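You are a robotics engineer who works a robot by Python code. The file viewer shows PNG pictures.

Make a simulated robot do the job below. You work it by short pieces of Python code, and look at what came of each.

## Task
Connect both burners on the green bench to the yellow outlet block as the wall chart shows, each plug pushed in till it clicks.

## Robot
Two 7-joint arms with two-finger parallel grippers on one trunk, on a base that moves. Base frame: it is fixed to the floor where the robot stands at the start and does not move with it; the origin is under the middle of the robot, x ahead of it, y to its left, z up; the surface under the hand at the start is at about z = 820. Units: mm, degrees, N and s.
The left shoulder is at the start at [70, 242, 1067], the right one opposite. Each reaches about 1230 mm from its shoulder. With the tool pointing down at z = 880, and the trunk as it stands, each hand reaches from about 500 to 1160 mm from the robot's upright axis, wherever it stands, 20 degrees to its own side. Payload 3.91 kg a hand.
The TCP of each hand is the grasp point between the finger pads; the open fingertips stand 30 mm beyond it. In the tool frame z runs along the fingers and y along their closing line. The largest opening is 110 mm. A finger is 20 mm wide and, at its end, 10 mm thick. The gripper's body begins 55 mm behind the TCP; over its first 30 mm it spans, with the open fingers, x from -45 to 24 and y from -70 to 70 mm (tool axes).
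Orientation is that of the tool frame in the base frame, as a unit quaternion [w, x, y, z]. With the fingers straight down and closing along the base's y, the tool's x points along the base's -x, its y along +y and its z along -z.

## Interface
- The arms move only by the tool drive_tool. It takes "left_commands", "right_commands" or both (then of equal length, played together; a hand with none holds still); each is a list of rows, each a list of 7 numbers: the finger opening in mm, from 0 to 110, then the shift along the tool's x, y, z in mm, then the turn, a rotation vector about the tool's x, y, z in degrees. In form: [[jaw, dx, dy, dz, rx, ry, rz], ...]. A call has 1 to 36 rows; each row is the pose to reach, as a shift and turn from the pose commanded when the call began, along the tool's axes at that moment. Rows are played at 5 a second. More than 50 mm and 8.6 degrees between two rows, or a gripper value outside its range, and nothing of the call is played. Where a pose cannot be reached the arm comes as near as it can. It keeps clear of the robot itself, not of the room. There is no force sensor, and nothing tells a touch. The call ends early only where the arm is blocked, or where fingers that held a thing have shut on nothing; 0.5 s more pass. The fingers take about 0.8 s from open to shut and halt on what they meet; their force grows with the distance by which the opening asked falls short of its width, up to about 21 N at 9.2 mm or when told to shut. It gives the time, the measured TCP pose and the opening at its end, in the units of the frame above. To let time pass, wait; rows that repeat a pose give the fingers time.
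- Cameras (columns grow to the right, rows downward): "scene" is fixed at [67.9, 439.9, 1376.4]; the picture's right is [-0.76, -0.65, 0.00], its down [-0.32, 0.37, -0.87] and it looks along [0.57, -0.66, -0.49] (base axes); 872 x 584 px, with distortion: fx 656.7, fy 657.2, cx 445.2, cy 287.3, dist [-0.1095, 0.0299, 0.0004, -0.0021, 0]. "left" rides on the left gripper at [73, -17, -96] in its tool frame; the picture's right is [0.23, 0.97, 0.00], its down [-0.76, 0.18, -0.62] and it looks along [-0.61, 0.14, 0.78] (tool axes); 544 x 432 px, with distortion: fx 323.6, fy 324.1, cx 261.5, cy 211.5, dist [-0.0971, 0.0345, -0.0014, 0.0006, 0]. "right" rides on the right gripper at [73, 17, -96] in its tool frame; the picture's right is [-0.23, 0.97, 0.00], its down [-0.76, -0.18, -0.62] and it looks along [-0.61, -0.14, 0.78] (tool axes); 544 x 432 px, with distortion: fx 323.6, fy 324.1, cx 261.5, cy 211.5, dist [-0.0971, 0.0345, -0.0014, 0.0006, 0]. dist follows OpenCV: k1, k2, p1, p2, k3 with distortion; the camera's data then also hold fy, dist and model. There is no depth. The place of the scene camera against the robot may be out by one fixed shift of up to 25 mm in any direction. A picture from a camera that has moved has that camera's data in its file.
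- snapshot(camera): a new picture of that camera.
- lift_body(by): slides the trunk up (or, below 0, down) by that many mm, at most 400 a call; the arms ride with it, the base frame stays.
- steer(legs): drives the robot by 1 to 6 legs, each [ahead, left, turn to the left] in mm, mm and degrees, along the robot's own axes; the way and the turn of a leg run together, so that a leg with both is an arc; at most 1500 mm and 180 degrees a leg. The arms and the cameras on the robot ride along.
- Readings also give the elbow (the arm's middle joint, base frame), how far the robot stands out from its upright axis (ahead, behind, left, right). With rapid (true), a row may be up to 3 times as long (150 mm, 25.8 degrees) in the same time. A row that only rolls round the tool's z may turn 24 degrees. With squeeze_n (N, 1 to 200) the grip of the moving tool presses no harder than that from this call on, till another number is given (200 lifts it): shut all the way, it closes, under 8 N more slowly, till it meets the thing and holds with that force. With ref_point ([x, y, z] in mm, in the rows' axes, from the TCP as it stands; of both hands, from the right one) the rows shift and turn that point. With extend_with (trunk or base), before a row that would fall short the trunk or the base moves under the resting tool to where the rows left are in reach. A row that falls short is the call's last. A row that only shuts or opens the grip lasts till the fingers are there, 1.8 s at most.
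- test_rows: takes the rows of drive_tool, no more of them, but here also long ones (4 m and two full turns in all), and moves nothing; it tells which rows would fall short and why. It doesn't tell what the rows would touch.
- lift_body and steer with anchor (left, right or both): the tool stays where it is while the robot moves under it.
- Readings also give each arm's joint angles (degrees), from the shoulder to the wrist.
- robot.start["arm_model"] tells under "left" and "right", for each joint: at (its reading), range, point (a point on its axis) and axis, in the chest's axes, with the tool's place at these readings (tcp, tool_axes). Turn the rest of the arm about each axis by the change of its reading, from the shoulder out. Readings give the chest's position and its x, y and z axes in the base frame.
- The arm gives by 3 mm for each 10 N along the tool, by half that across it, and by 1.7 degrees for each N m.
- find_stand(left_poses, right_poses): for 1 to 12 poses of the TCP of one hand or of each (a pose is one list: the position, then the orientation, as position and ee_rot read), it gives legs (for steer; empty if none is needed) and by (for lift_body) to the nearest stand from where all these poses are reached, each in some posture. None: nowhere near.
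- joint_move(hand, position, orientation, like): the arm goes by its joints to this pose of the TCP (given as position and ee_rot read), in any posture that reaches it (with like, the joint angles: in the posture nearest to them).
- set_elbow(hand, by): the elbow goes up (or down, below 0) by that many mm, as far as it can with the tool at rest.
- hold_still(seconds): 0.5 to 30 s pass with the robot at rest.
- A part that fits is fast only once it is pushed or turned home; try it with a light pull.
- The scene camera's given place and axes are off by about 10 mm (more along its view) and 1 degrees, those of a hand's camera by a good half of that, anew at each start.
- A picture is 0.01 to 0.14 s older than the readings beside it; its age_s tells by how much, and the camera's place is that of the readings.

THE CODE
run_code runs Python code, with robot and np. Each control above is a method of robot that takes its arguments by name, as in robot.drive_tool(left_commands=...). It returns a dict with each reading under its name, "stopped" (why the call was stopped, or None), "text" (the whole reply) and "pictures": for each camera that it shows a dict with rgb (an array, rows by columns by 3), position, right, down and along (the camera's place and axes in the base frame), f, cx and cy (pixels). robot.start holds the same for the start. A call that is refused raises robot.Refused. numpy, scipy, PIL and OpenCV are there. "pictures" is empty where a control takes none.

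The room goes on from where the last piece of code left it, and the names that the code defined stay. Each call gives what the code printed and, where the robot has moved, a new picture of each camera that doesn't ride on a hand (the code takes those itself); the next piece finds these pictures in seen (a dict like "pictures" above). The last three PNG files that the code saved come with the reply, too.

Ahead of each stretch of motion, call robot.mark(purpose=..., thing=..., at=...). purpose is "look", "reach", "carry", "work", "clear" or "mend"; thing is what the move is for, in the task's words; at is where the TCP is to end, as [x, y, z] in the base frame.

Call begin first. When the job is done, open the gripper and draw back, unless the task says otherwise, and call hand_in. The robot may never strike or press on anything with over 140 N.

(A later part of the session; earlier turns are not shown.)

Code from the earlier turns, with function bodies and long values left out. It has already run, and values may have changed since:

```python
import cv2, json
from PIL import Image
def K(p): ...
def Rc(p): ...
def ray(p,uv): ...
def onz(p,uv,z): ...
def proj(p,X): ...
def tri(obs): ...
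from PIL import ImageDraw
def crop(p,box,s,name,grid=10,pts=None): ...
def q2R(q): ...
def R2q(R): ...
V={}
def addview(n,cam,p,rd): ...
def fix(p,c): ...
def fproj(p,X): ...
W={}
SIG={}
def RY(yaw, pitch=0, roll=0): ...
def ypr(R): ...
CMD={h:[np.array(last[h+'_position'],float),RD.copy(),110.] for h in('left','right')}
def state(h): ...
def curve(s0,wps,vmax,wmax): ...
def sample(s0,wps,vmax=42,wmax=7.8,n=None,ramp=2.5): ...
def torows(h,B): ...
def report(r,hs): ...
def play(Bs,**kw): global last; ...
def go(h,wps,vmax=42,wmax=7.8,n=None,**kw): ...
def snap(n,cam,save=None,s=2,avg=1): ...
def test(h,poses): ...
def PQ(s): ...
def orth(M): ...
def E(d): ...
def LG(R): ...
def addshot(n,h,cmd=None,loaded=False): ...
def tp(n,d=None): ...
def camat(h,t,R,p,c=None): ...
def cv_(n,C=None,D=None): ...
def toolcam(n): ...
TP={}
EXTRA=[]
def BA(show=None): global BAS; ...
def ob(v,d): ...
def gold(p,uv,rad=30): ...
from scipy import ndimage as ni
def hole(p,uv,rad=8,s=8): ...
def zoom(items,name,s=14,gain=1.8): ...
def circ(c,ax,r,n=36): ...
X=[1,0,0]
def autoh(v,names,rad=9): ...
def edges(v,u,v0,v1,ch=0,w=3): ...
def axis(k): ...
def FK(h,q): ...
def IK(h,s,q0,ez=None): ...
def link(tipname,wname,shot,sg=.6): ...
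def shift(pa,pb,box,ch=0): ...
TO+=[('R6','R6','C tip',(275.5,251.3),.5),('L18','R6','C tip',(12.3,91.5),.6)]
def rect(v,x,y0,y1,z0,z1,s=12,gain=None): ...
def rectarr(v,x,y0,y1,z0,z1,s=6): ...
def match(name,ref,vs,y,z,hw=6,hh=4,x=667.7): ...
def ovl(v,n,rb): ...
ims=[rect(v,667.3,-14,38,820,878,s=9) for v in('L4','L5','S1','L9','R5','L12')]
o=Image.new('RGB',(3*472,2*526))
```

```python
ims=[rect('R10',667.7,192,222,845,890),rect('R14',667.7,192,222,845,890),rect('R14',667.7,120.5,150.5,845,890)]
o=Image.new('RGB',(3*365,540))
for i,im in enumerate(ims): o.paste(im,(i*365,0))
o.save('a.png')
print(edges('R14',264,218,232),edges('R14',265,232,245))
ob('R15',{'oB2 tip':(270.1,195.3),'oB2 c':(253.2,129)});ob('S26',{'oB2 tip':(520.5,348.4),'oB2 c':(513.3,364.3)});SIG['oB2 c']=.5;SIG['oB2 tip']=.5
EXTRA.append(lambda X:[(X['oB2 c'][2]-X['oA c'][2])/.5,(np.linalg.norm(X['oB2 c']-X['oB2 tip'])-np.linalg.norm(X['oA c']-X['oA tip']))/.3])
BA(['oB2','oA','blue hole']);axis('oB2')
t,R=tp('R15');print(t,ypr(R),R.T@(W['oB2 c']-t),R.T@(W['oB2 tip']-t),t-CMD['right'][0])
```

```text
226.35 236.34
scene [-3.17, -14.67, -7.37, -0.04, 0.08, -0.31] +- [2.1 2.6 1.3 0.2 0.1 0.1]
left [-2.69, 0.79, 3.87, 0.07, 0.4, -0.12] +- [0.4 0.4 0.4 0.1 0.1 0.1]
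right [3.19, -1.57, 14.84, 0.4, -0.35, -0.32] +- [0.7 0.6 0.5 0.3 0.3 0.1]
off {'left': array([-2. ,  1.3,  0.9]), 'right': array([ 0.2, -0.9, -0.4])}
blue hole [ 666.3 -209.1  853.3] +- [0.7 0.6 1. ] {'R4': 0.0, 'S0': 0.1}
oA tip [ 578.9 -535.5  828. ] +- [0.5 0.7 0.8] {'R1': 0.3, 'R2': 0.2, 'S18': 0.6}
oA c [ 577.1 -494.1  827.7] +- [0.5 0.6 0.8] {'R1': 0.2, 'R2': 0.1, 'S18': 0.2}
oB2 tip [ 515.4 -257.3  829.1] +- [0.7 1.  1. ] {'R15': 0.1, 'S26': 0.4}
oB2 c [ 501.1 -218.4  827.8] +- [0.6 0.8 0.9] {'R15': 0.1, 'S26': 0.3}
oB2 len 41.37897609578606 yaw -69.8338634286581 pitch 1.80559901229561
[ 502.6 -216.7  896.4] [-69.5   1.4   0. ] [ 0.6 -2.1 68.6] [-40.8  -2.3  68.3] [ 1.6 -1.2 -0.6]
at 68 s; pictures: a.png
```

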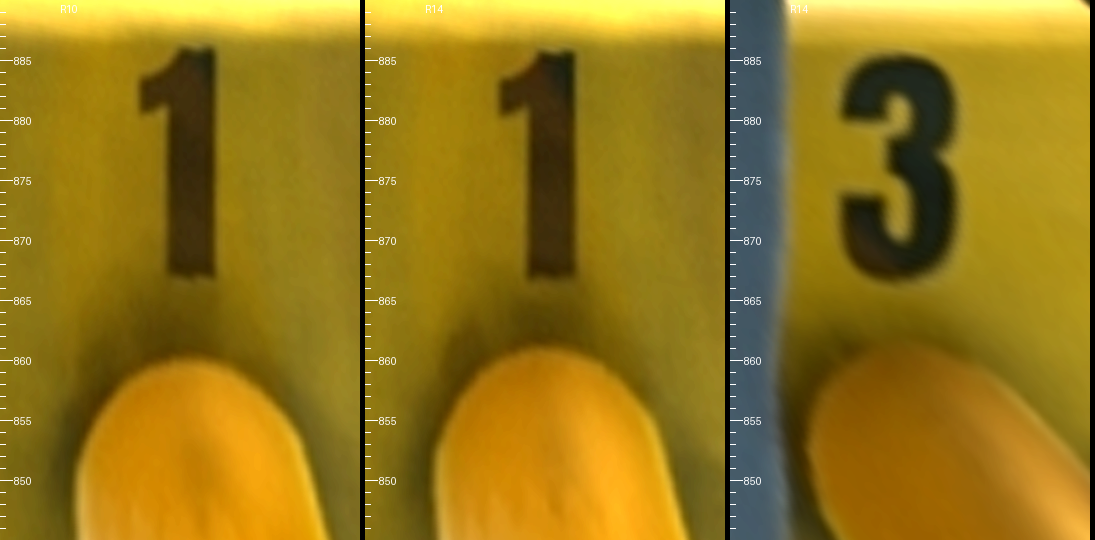

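```python
R=RY(-69.8,1.5); t=W['oB2 c']-R@np.array([-1.8,-.3,24.7])-np.array([1.3,-1.1,-0.3]); print(t)
go('right',[[*t,-69.7,1.5,0,34]],vmax=20)
r=play({'right':[np.r_[state('right')[:6],0]]})
snap('R16','right',avg=3); addshot('R16','right'); snap('S27','scene',avg=3)
zoom([(V['R3']['p'],(205,90,305,270),[]),(V['R16']['p'],(205,90,305,270),[])],'b.png',s=7,gain=1.4)
zoom([(V['S27']['p'],(490,325,545,395),[])],'c.png',s=12,gain=1.4)
```

```text
[ 499.2 -214.9  852.7]
stopped None clock 69.0
right [499.4, -216.1, 852.3] [-69.38, 1.46, -0.1] gap 34.7 cmd [ 499.2 -214.9  852.7  -69.7    1.5    0.    34. ] 
  j [110.1, 58.3, -115.5, 140.6, 89.3, -77.9, 149.6] elbow [368.5, -684.3, 1158.8]
 base [1.0, 1.8, -0.1] chest [8.5, 1.1, 1066.8]
stopped None clock 69.5
right [499.7, -215.8, 852.5] [-69.89, 1.3, -0.07] gap 18.0 cmd [ 499.2 -214.9  852.7  -69.7    1.5    0.     0. ] 
  j [110.1, 58.2, -115.5, 140.5, 89.4, -78.0, 150.1] elbow [370.4, -685.1, 1162.7]
 base [1.0, 1.8, -0.1] chest [8.5, 1.2, 1066.8]
at 70 s; pictures: scene, b.png, c.png
```

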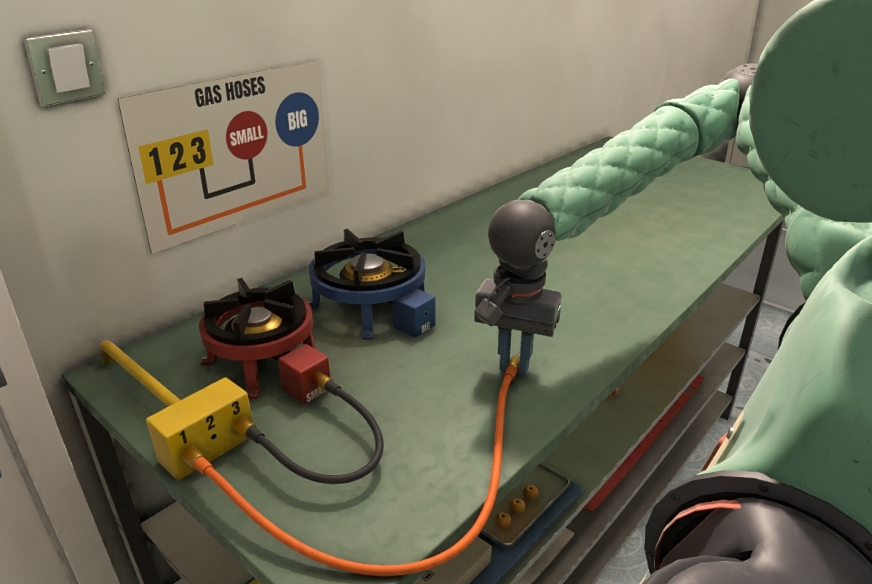

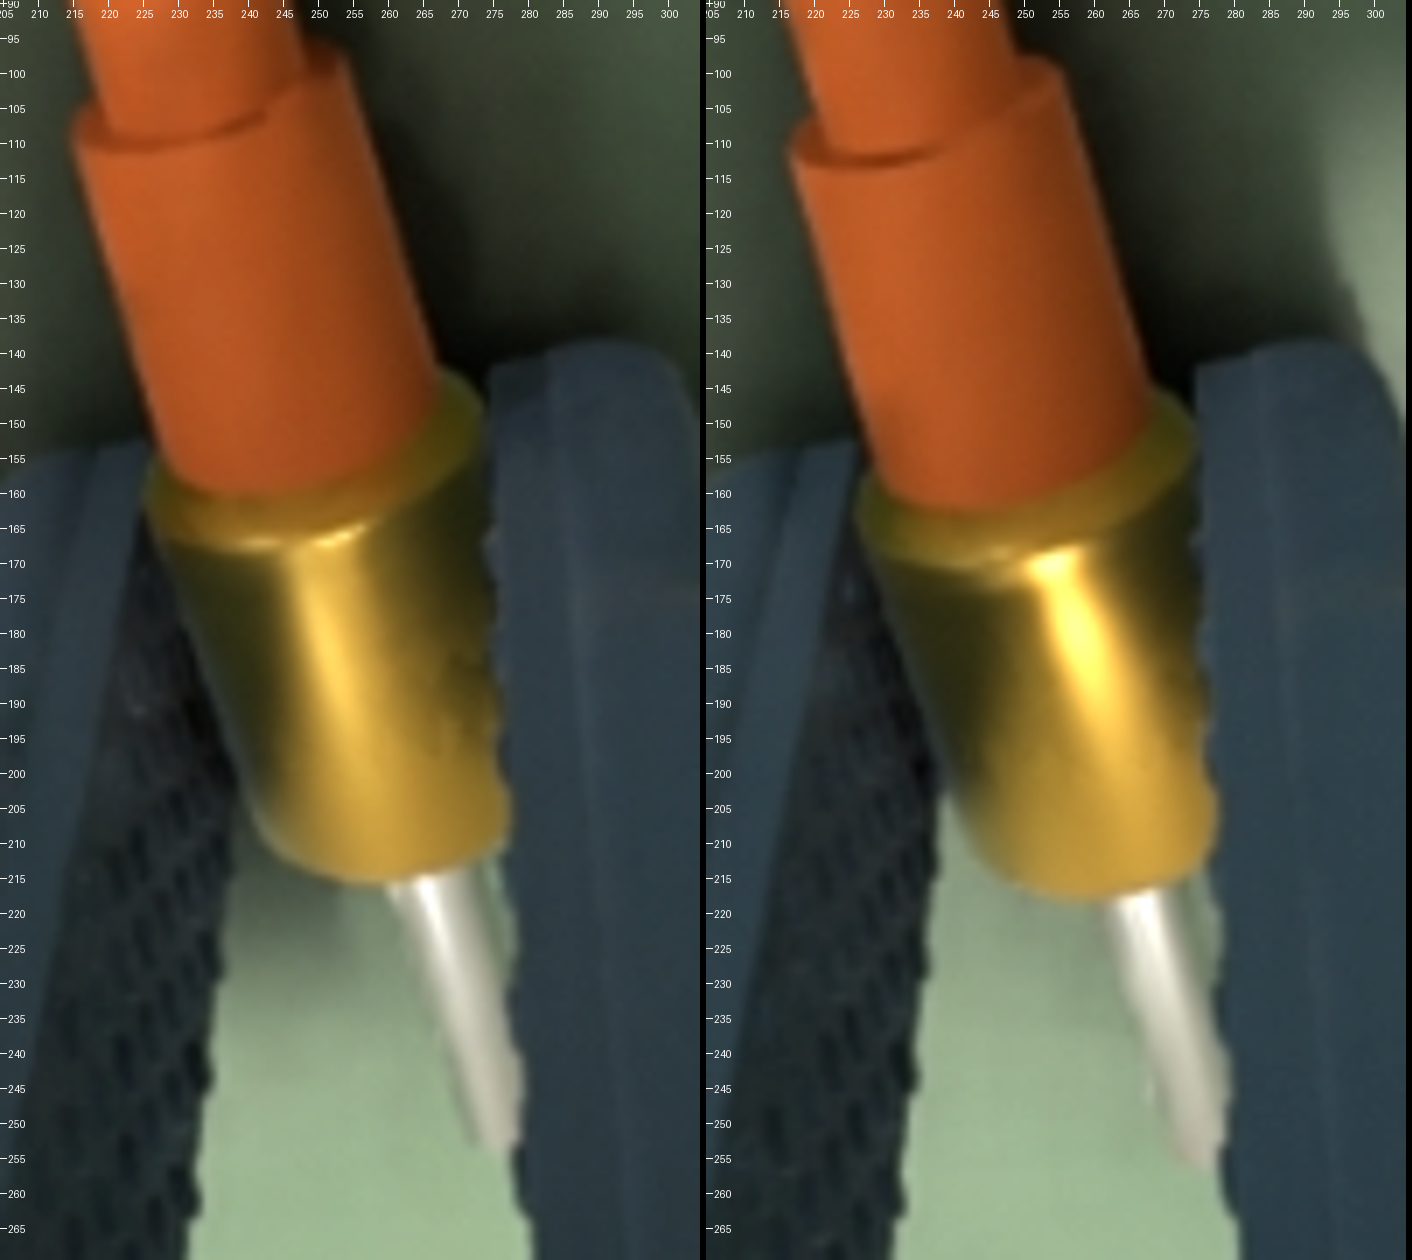

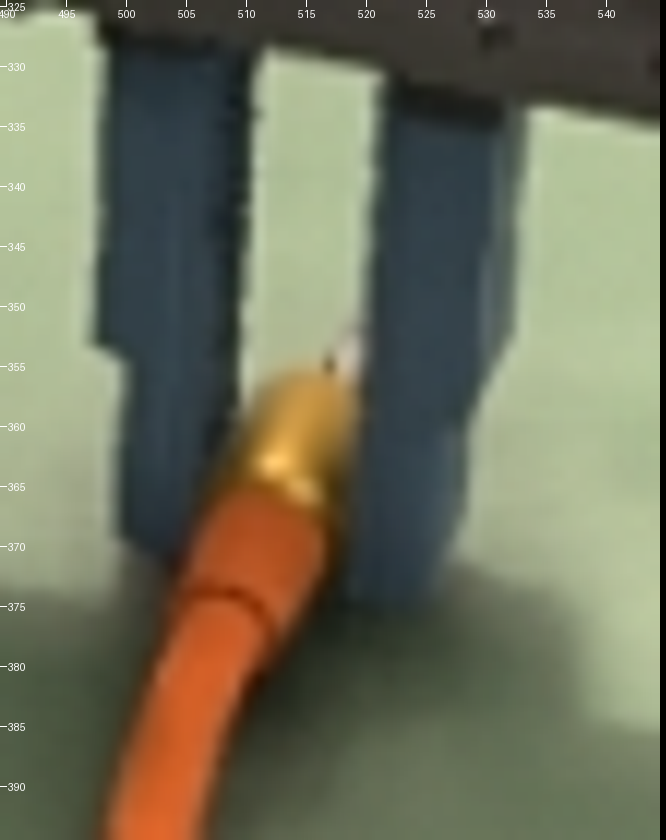

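```python
robot.mark(purpose='carry',thing='plug of the orange hose to the BIG burner',at=[609,-208,878.5])
go('right',[[513,-214,872,-57,1,0,0],[575,-209,879,-14,0,0,0],[609,-207.6,878.6,0,0,0,0]],vmax=30,wmax=7.5)
snap('R17','right','a.png',avg=3); addshot('R17','right'); snap('S28','scene',avg=4)
zoom([(V['R16']['p'],(205,90,305,295),[]),(V['R17']['p'],(205,90,305,295),[])],'b.png',s=6,gain=1.8)
zoom([(V['S28']['p'],(410,295,480,350),[])],'c.png',s=16,gain=1.6)
```

```text
stopped None clock 72.4
right [608.8, -208.6, 879.1] [0.11, 0.11, -0.0] gap 18.0 cmd [ 609.  -207.6  878.6    0.    -0.     0.     0. ] 
  j [109.3, 53.9, -111.7, 127.1, 95.0, -78.3, 70.6] elbow [400.4, -661.3, 1169.9]
 base [1.0, 1.8, -0.1] chest [9.0, 1.3, 1066.6]
at 72 s; pictures: scene, a.png, b.png, c.png
```

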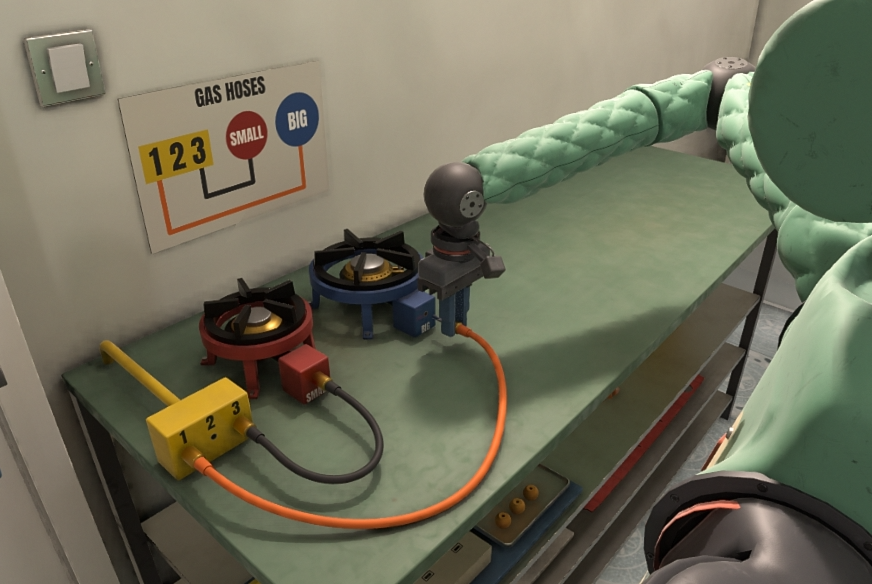

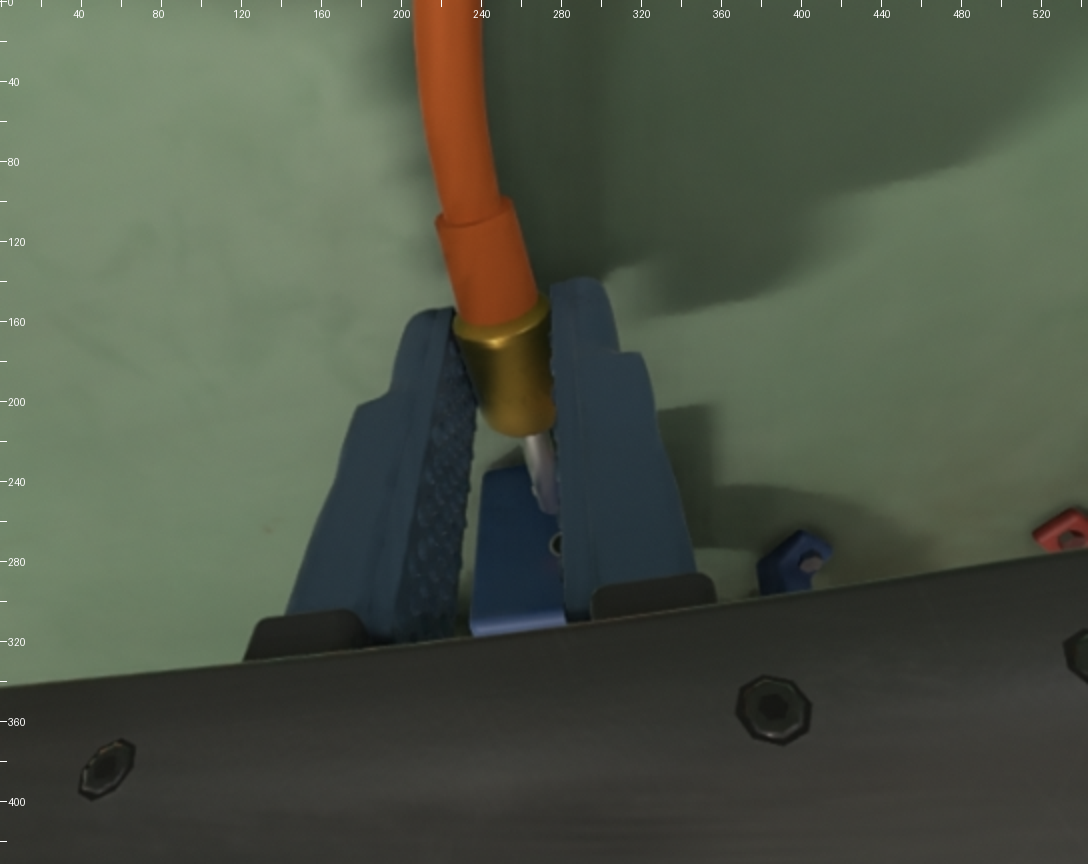

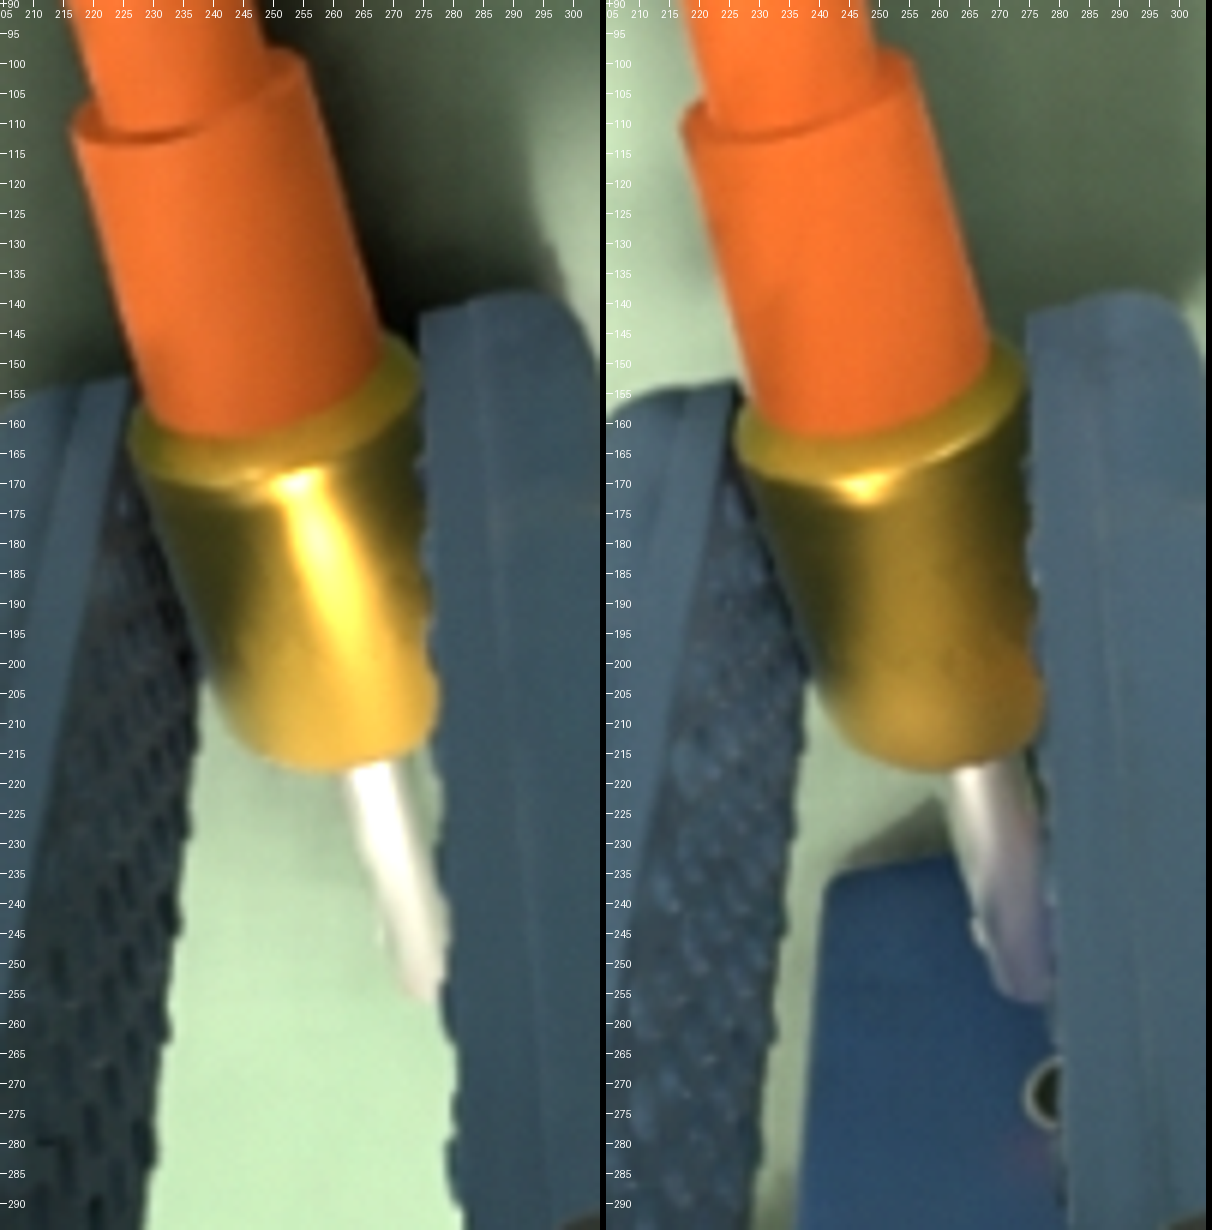

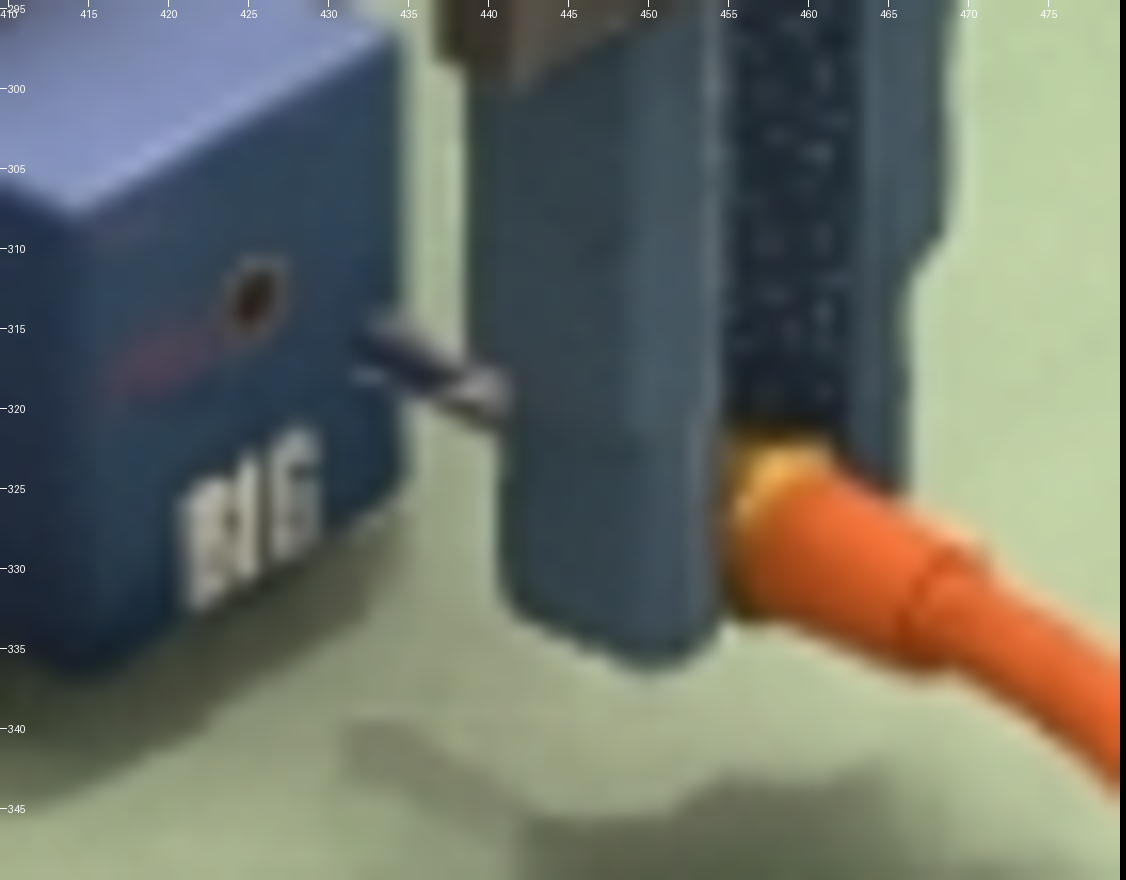

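```python
ob('R17',{'blue hole':(282.2,271.2),'blue screw':(405.5,281.5)})
TP['D tip']=np.array([-44,-.6,24.5])
TO+=[('R17','R17','D tip',(275.7,253.6),.5),('S28','R17','D tip',(432.3,316),.5)]
EXTRA.append(link('D tip','oB2 tip','R16',.7))
BA(['blue hole','D tip','C tip'])
t,R=tp('R16');print('tip on table in tool',R.T@(W['oB2 tip']-t),R.T@(W['oB2 c']-t))
t,R=tp('R17');print(t,ypr(R),'hole in tool',R.T@(W['blue hole']-t))
zoom([(V['R17']['p'],(255,235,295,285),[fproj(cv_('R17'),circ(W['blue hole'],X,r)) for r in(3.3,4.3)]+[fproj(toolcam('R17'),circ(TP['D tip']+[d,0,0],X,r)) for d,r in[(0,2),(8,3)]]),(V['R4']['p'],(351,143,391,193),[fproj(cv_('R4'),circ(W['blue hole'],X,r)) for r in(3.3,4.3)])],'a.png',gain=2,s=16)
```

```text
scene [-2.88, -14.88, -7.63, -0.04, 0.07, -0.32] +- [2.1 2.5 1.3 0.1 0.1 0.1]
left [-2.68, 0.82, 3.83, 0.08, 0.4, -0.13] +- [0.4 0.4 0.4 0.1 0.1 0.1]
right [3.29, -1.6, 14.89, 0.4, -0.37, -0.34] +- [0.7 0.6 0.5 0.2 0.3 0.1]
off {'left': array([-2. ,  1.3,  0.9]), 'right': array([ 0.2, -1.1, -0.3])}
blue hole [ 666.3 -209.2  853.4] +- [0.7 0.5 0.8] {'R17': 0.0, 'R4': 0.0, 'S0': 0.1}
C tip [-42.8  -0.6  25.1] +- [0.6 0.3 0.7] [('S21', 0.2), ('S22', 1.0), ('R6', 0.3), ('L18', 0.1)]
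D tip [-43.   -0.6  23.9] +- [0.8 0.3 0.9] [('R17', 0.3), ('S28', 0.4)]
tip on table in tool [-43.2   0.3  24.2] [-1.9  0.4 24.6]
[ 609.  -209.   878.3] [ 0.1  0.1 -0. ] hole in tool [-57.2  -0.3  25. ]
at 72 s; pictures: a.png
```

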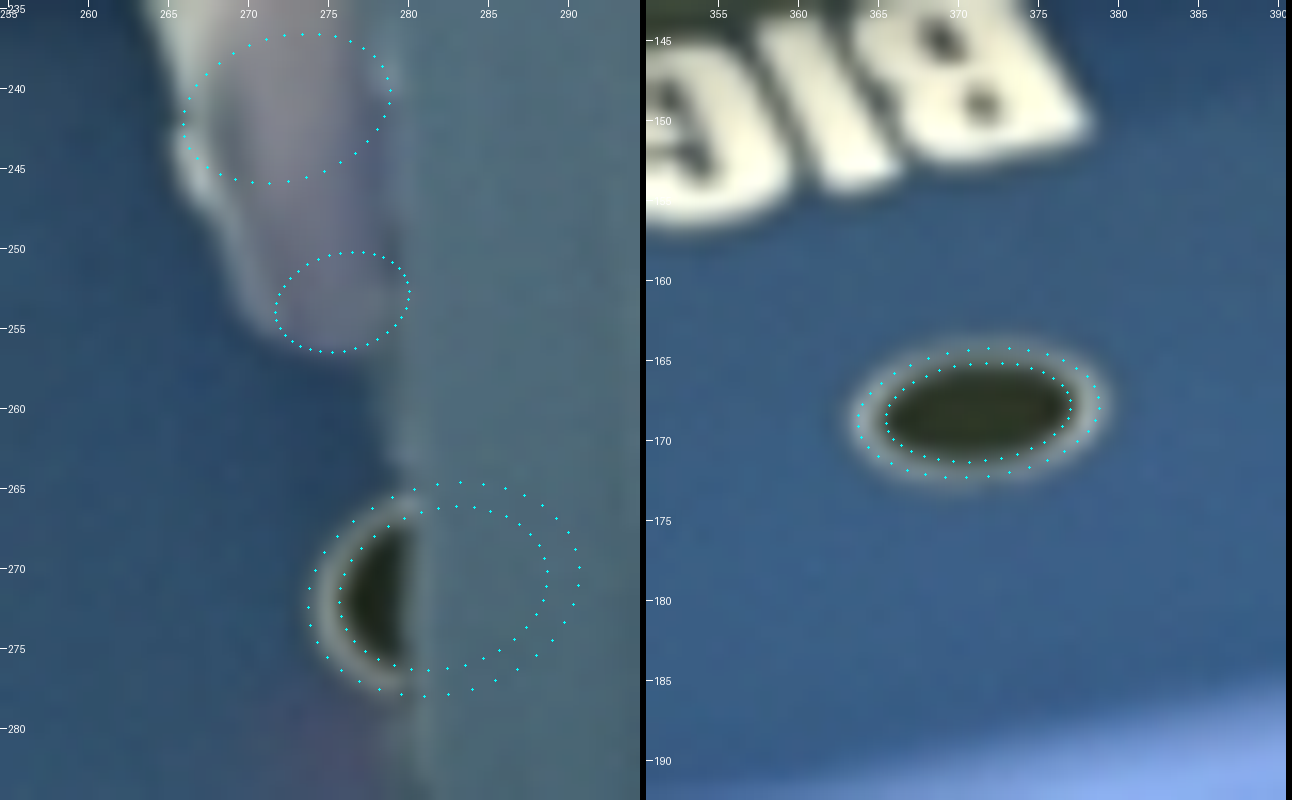

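```python
robot.mark(purpose='work',thing='plug of the orange hose into the BIG burner',at=[652,-207.5,877.5])
go('right',[[618,-207.0,877.7,0,0,0,0],[627.4,-207.0,877.7,0,0,0,0]],vmax=6)
snap('R18','right',avg=3); addshot('R18','right',loaded=True)
zoom([(V['R17']['p'],(205,90,305,295),[]),(V['R18']['p'],(205,90,305,295),[])],'b.png',s=6)
```

```text
stopped None clock 73.8
right [627.3, -207.7, 877.4] [-0.23, 0.11, 0.0] gap 18.0 cmd [ 627.4 -207.   877.7    0.    -0.     0.     0. ] 
  j [108.7, 53.0, -111.3, 124.7, 95.2, -78.4, 69.2] elbow [409.9, -651.3, 1169.1]
 base [1.0, 1.8, -0.1] chest [8.7, 0.9, 1065.9]
at 74 s; pictures: scene, b.png
```

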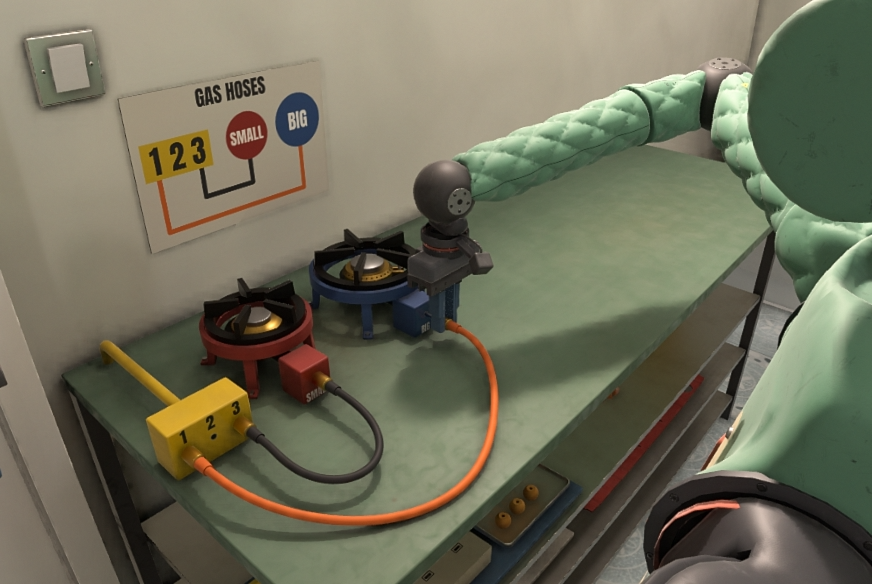

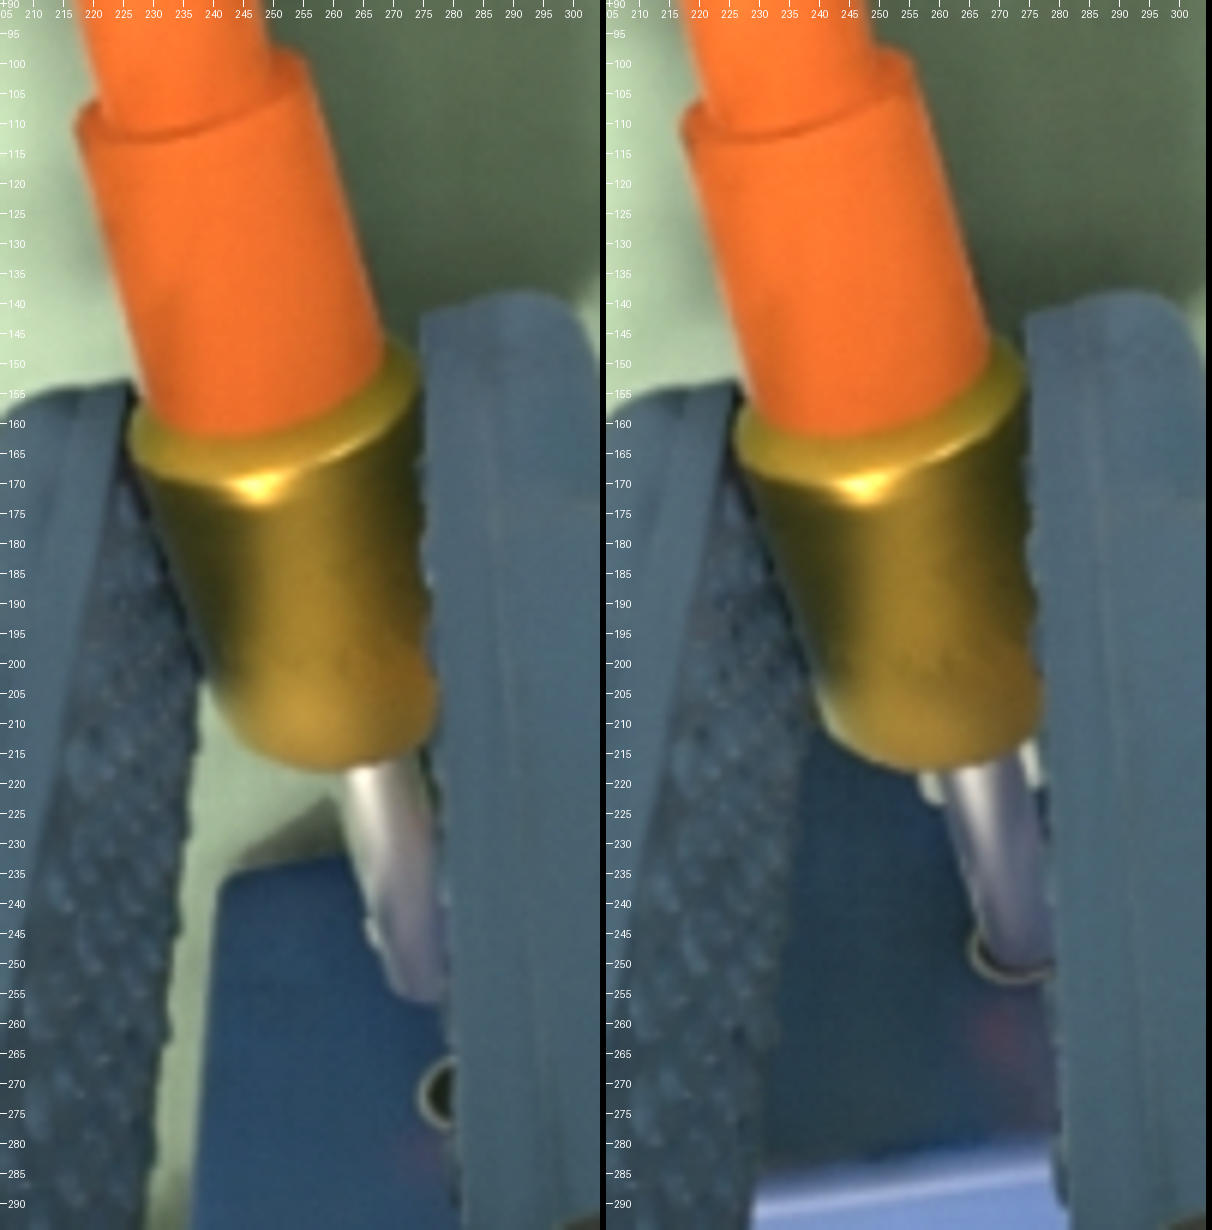

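```python
go('right',[[650,-207.1,877.7,0,0,0,0],[658.5,-207.1,876.2,0,0.4,0,0]],vmax=6)
snap('R19','right','a.png',avg=3); addshot('R19','right',loaded=True)
ims=[rect(v,666.3,-235,-183,820,880,s=9) for v in('R4','R18','R19')]
o=Image.new('RGB',(3*472,540))
for i,im in enumerate(ims): o.paste(im,(i*472,0))
zoom([(V['R18']['p'],(205,90,305,295),[]),(V['R19']['p'],(205,90,305,295),[])],'b.png',s=6)
def onx(v,uv,x=666.3):
    o,d=ray(cv_(v),uv); return o+d*(x-o[0])/d[0]
e=edges('R18',262,270,295,ch=2);print('R18 top',e,onx('R18',(262,e)),'hole',onx('R18',(273.7,246.2)))
e=edges('R19',262,226,255,ch=2);e2=edges('R19',260,208,224);print('R19 top',e,onx('R19',(262,e)),'rim',e2,onx('R19',(260,e2)))
```

```text
stopped None clock 75.6
right [653.9, -207.9, 877.6] [-0.0, -0.8, -0.11] gap 18.1 cmd [ 658.5 -207.1  876.2    0.     0.4    0.     0. ] 
  j [108.4, 51.2, -111.6, 120.5, 96.7, -78.6, 66.5] elbow [420.0, -641.6, 1167.6]
 base [0.9, 1.8, -0.1] chest [7.1, 1.1, 1066.0]
R18 top 285.24 [ 666.3 -214.9  874.6] hole [ 666.3 -209.5  852.7]
R19 top 240.04 [ 666.3 -208.6  876.5] rim 214.5 [ 666.3 -209.6  861.6]
at 76 s; pictures: scene, a.png, b.png
```

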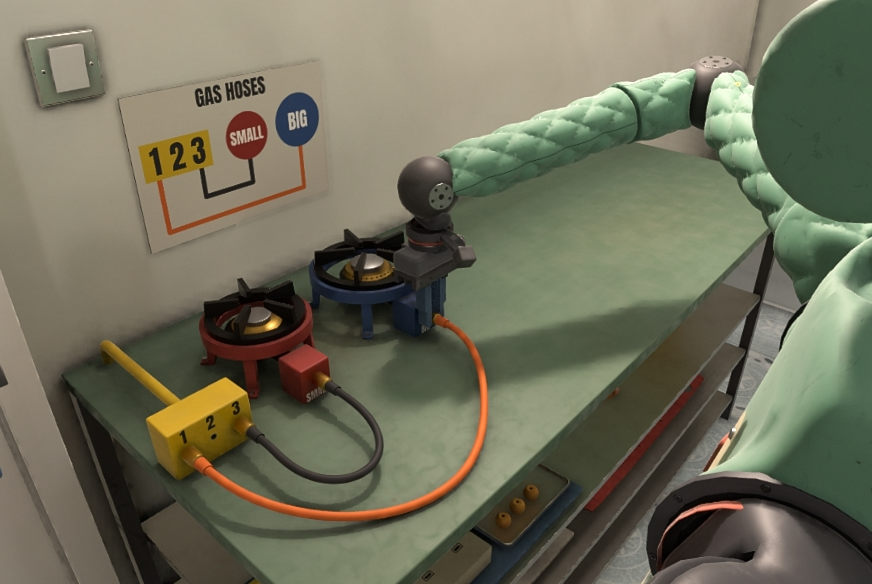

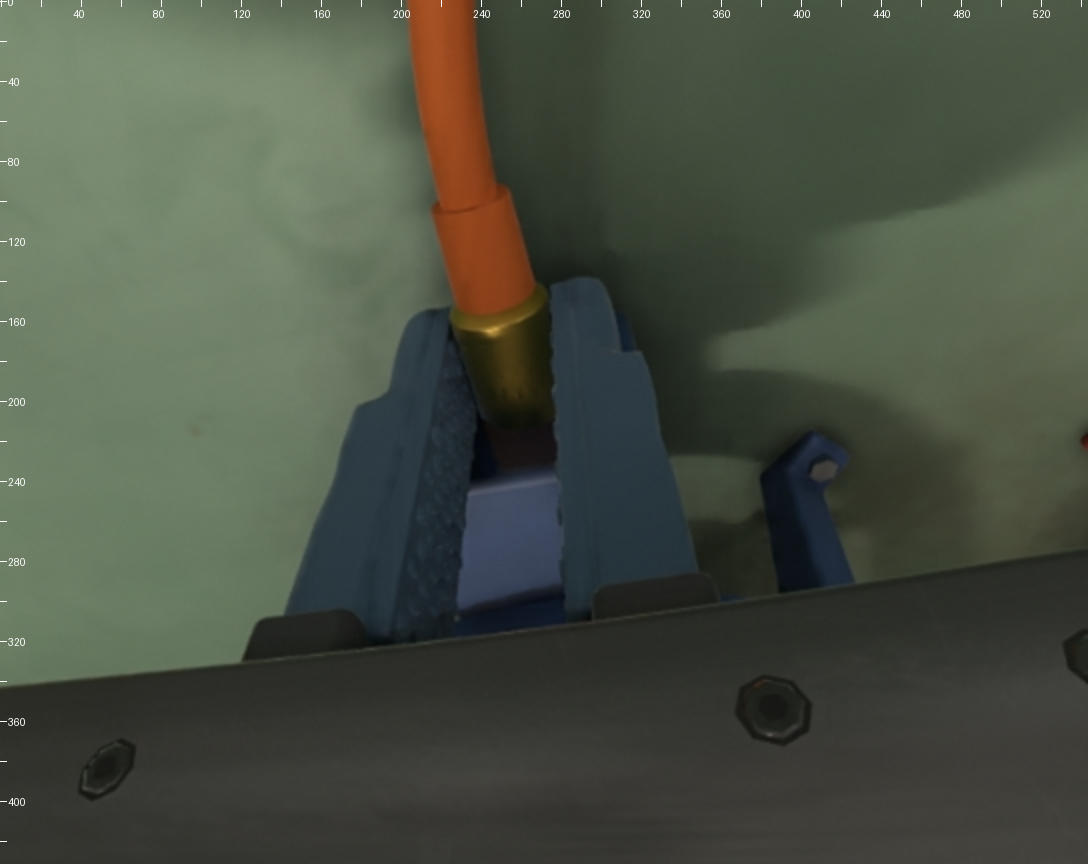

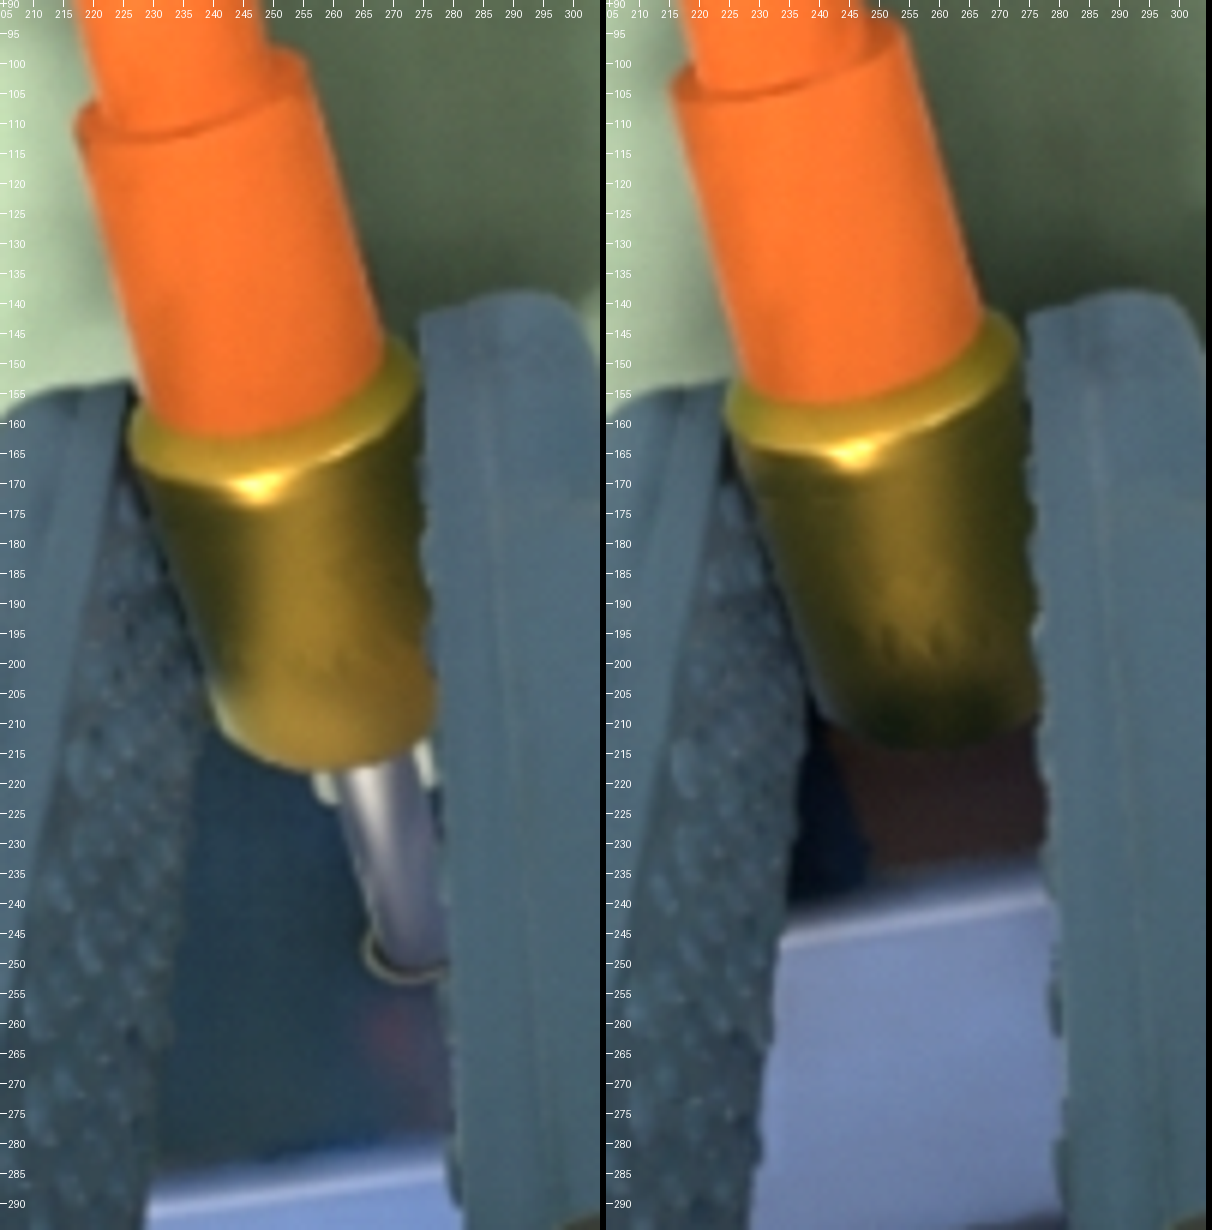

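```python
def rectz(v,z,x0,x1,y0,y1,s=4,hp=30):
    xx,yy=np.meshgrid(np.arange(x0,x1-1e-6,1/s),np.arange(y0,y1-1e-6,1/s))
    uv=fproj(cv_(v),np.c_[xx.ravel(),yy.ravel(),np.full(xx.size,z)])
    im=V[v]['p']['rgb'].astype(float); f=im[...,0]/(im.sum(2)+10)
    g=ni.map_coordinates(f,[uv[:,1],uv[:,0]],order=3).reshape(xx.shape)
    return (ni.gaussian_filter(g,2)).astype(np.float32)
def matchz(name,ref,vs,uv,z,hw=6):
    P_=onz(cv_(ref),uv,z);x,y=P_[:2]
    T=rectz(ref,z,x-hw,x+hw,y-hw,y+hw); ob(ref,{name:uv}); SIG[name]=.4
    for v in vs:
        I=rectz(v,z,x-hw-4,x+hw+4,y-hw-4,y+hw+4); m=cv2.matchTemplate(I,T,cv2.TM_CCOEFF_NORMED); M=cv2.resize(m,None,fx=5,fy=5,interpolation=cv2.INTER_CUBIC); i,j=np.unravel_index(M.argmax(),M.shape); dx=(j-2)/20-4;dy=(i-2)/20-4
        print(name,v,round(dx,2),round(dy,2),round(float(m.max()),2)); ob(v,{name:tuple(fproj(cv_(v),np.array([x+dx,y+dy,z]))[0])})
matchz('bscrew2','R19',['R17','R18','R4'],(411,234),826.3)
matchz('spot2','R19',['R17','R18','R15'],(97.5,215),818.4)
ob('R18',{'blue hole':(273.7,246.2)});ob('R17',{'blue hole':(282.6,271.2)})
BA(['blue hole','screw2','spot2'])
for n in('R17','R18','R19'):
    t,R=tp(n);print(n,t,ypr(R),'hole in tool',R.T@(W['blue hole']-t))
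xf=W['blue hole'][0]
print('rim above hole',onx('R19',(260,214.5),xf)-W['blue hole'],'top',onx('R18',(262,285.24),xf),onx('R19',(262,240.04),xf))
def rect2(v,x,y0,y1,z0,z1,s=9,gain=2.5):
    yy,zz=np.meshgrid(np.linspace(y1,y0,int((y1-y0)*s)),np.linspace(z1,z0,int((z1-z0)*s)))
    uv=fproj(cv_(v),np.c_[np.full(yy.size,x),yy.ravel(),zz.ravel()]).astype(np.float32)
    a=cv2.remap(V[v]['p']['rgb'],uv[:,0].reshape(yy.shape),uv[:,1].reshape(yy.shape),cv2.INTER_CUBIC).astype(float)
    im=Image.fromarray(np.clip(a*gain,0,255).astype(np.uint8));d=ImageDraw.Draw(im)
    for z in range(int(z0)+1,int(z1)):
        y=(z1-z)*s; d.line([0,y,12 if z%5==0 else 5,y],fill='white')
        if z%5==0: d.text((14,y-5),str(z),fill='white')
    d.text((60,3),v,fill='white'); return im
ims=[rect2(v,xf,-224,-194,840,882,s=15) for v in('R4','R18','R19')]
o=Image.new('RGB',(3*455,630))
for i,im in enumerate(ims): o.paste(im,(i*455,0))
o.save('c.png')
```

```text
bscrew2 R17 -0.1 -0.35 0.97
bscrew2 R18 -1.1 -0.85 0.98
bscrew2 R4 -0.6 -0.15 0.98
spot2 R17 -0.15 0.4 0.95
spot2 R18 -0.9 -0.1 0.96
spot2 R15 -1.85 -0.15 0.94
scene [-2.91, -14.54, -7.56, -0.02, 0.07, -0.3] +- [2.1 2.5 1.2 0.1 0.1 0.1]
left [-2.69, 0.83, 3.8, 0.08, 0.41, -0.13] +- [0.4 0.4 0.4 0.1 0.1 0.1]
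right [2.94, -1.54, 14.63, 0.42, -0.23, -0.37] +- [0.6 0.6 0.5 0.2 0.2 0.1]
off {'left': array([-2. ,  1.3,  0.9]), 'right': array([ 0.1, -1.1, -0.3])}
blue hole [ 666.2 -209.1  853.3] +- [0.7 0.4 0.8] {'R17': 0.0, 'R18': 0.0, 'R4': 0.0, 'S0': 0.0}
bscrew2 [ 723.2 -137.5  827.4] +- [1.6 0.8 1.5] {'R17': 0.1, 'R18': 0.1, 'R19': 0.1, 'R4': 0.1}
spot2 [ 679.1 -310.6  817.8] +- [1.8 1.9 2.1] {'R15': 0.2, 'R17': 0.2, 'R18': 0.0, 'R19': 0.0}
R17 [ 608.6 -209.1  878.4] [ 0.   0.1 -0.1] hole in tool [-57.6  -0.   25.2]
R18 [ 627.7 -208.3  877.4] [-0.2  0.1 -0. ] hole in tool [-38.5  -0.7  24.1]
R19 [ 654.3 -208.9  876.7] [-0.  -0.8 -0.2] hole in tool [-12.3  -0.2  23.2]
rim above hole [ 0.  -0.7  7.8] top [ 666.2 -214.6  875.1] [ 666.2 -208.9  876.1]
at 76 s; pictures: c.png
```

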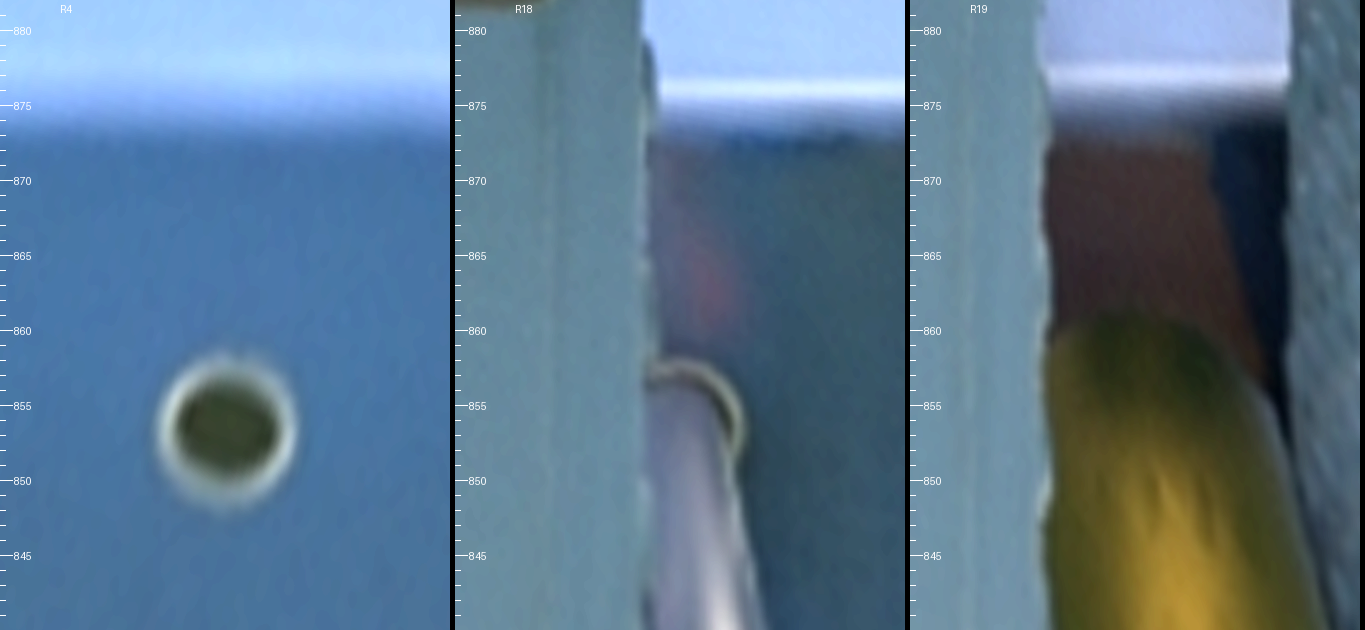

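```python
robot.mark(purpose='work',thing='light pull on the plug in the BIG burner',at=[650.5,-207.4,877.7])
go('right',[[650.6,-207.4,877.7,0,0,0,0]],vmax=6)
snap('R20','right',avg=3); addshot('R20','right',loaded=True)
for v in('R19','R20'): print(v,edges(v,260,208,224),edges(v,262,226,255,ch=2))
zoom([(V['R19']['p'],(205,90,305,295),[]),(V['R20']['p'],(205,90,305,295),[])],'b.png',s=5)
```

```text
stopped None clock 76.9
right [652.0, -208.1, 877.8] [-0.11, 0.57, -0.11] gap 17.9 cmd [ 650.6 -207.4  877.7    0.    -0.     0.     0. ] 
  j [108.5, 51.9, -111.4, 121.7, 95.4, -78.1, 67.4] elbow [417.0, -646.0, 1168.2]
 base [1.2, 1.8, -0.1] chest [10.6, 1.0, 1066.7]
R19 214.5 240.04
R20 214.09 241.08
at 77 s; pictures: scene, b.png
```

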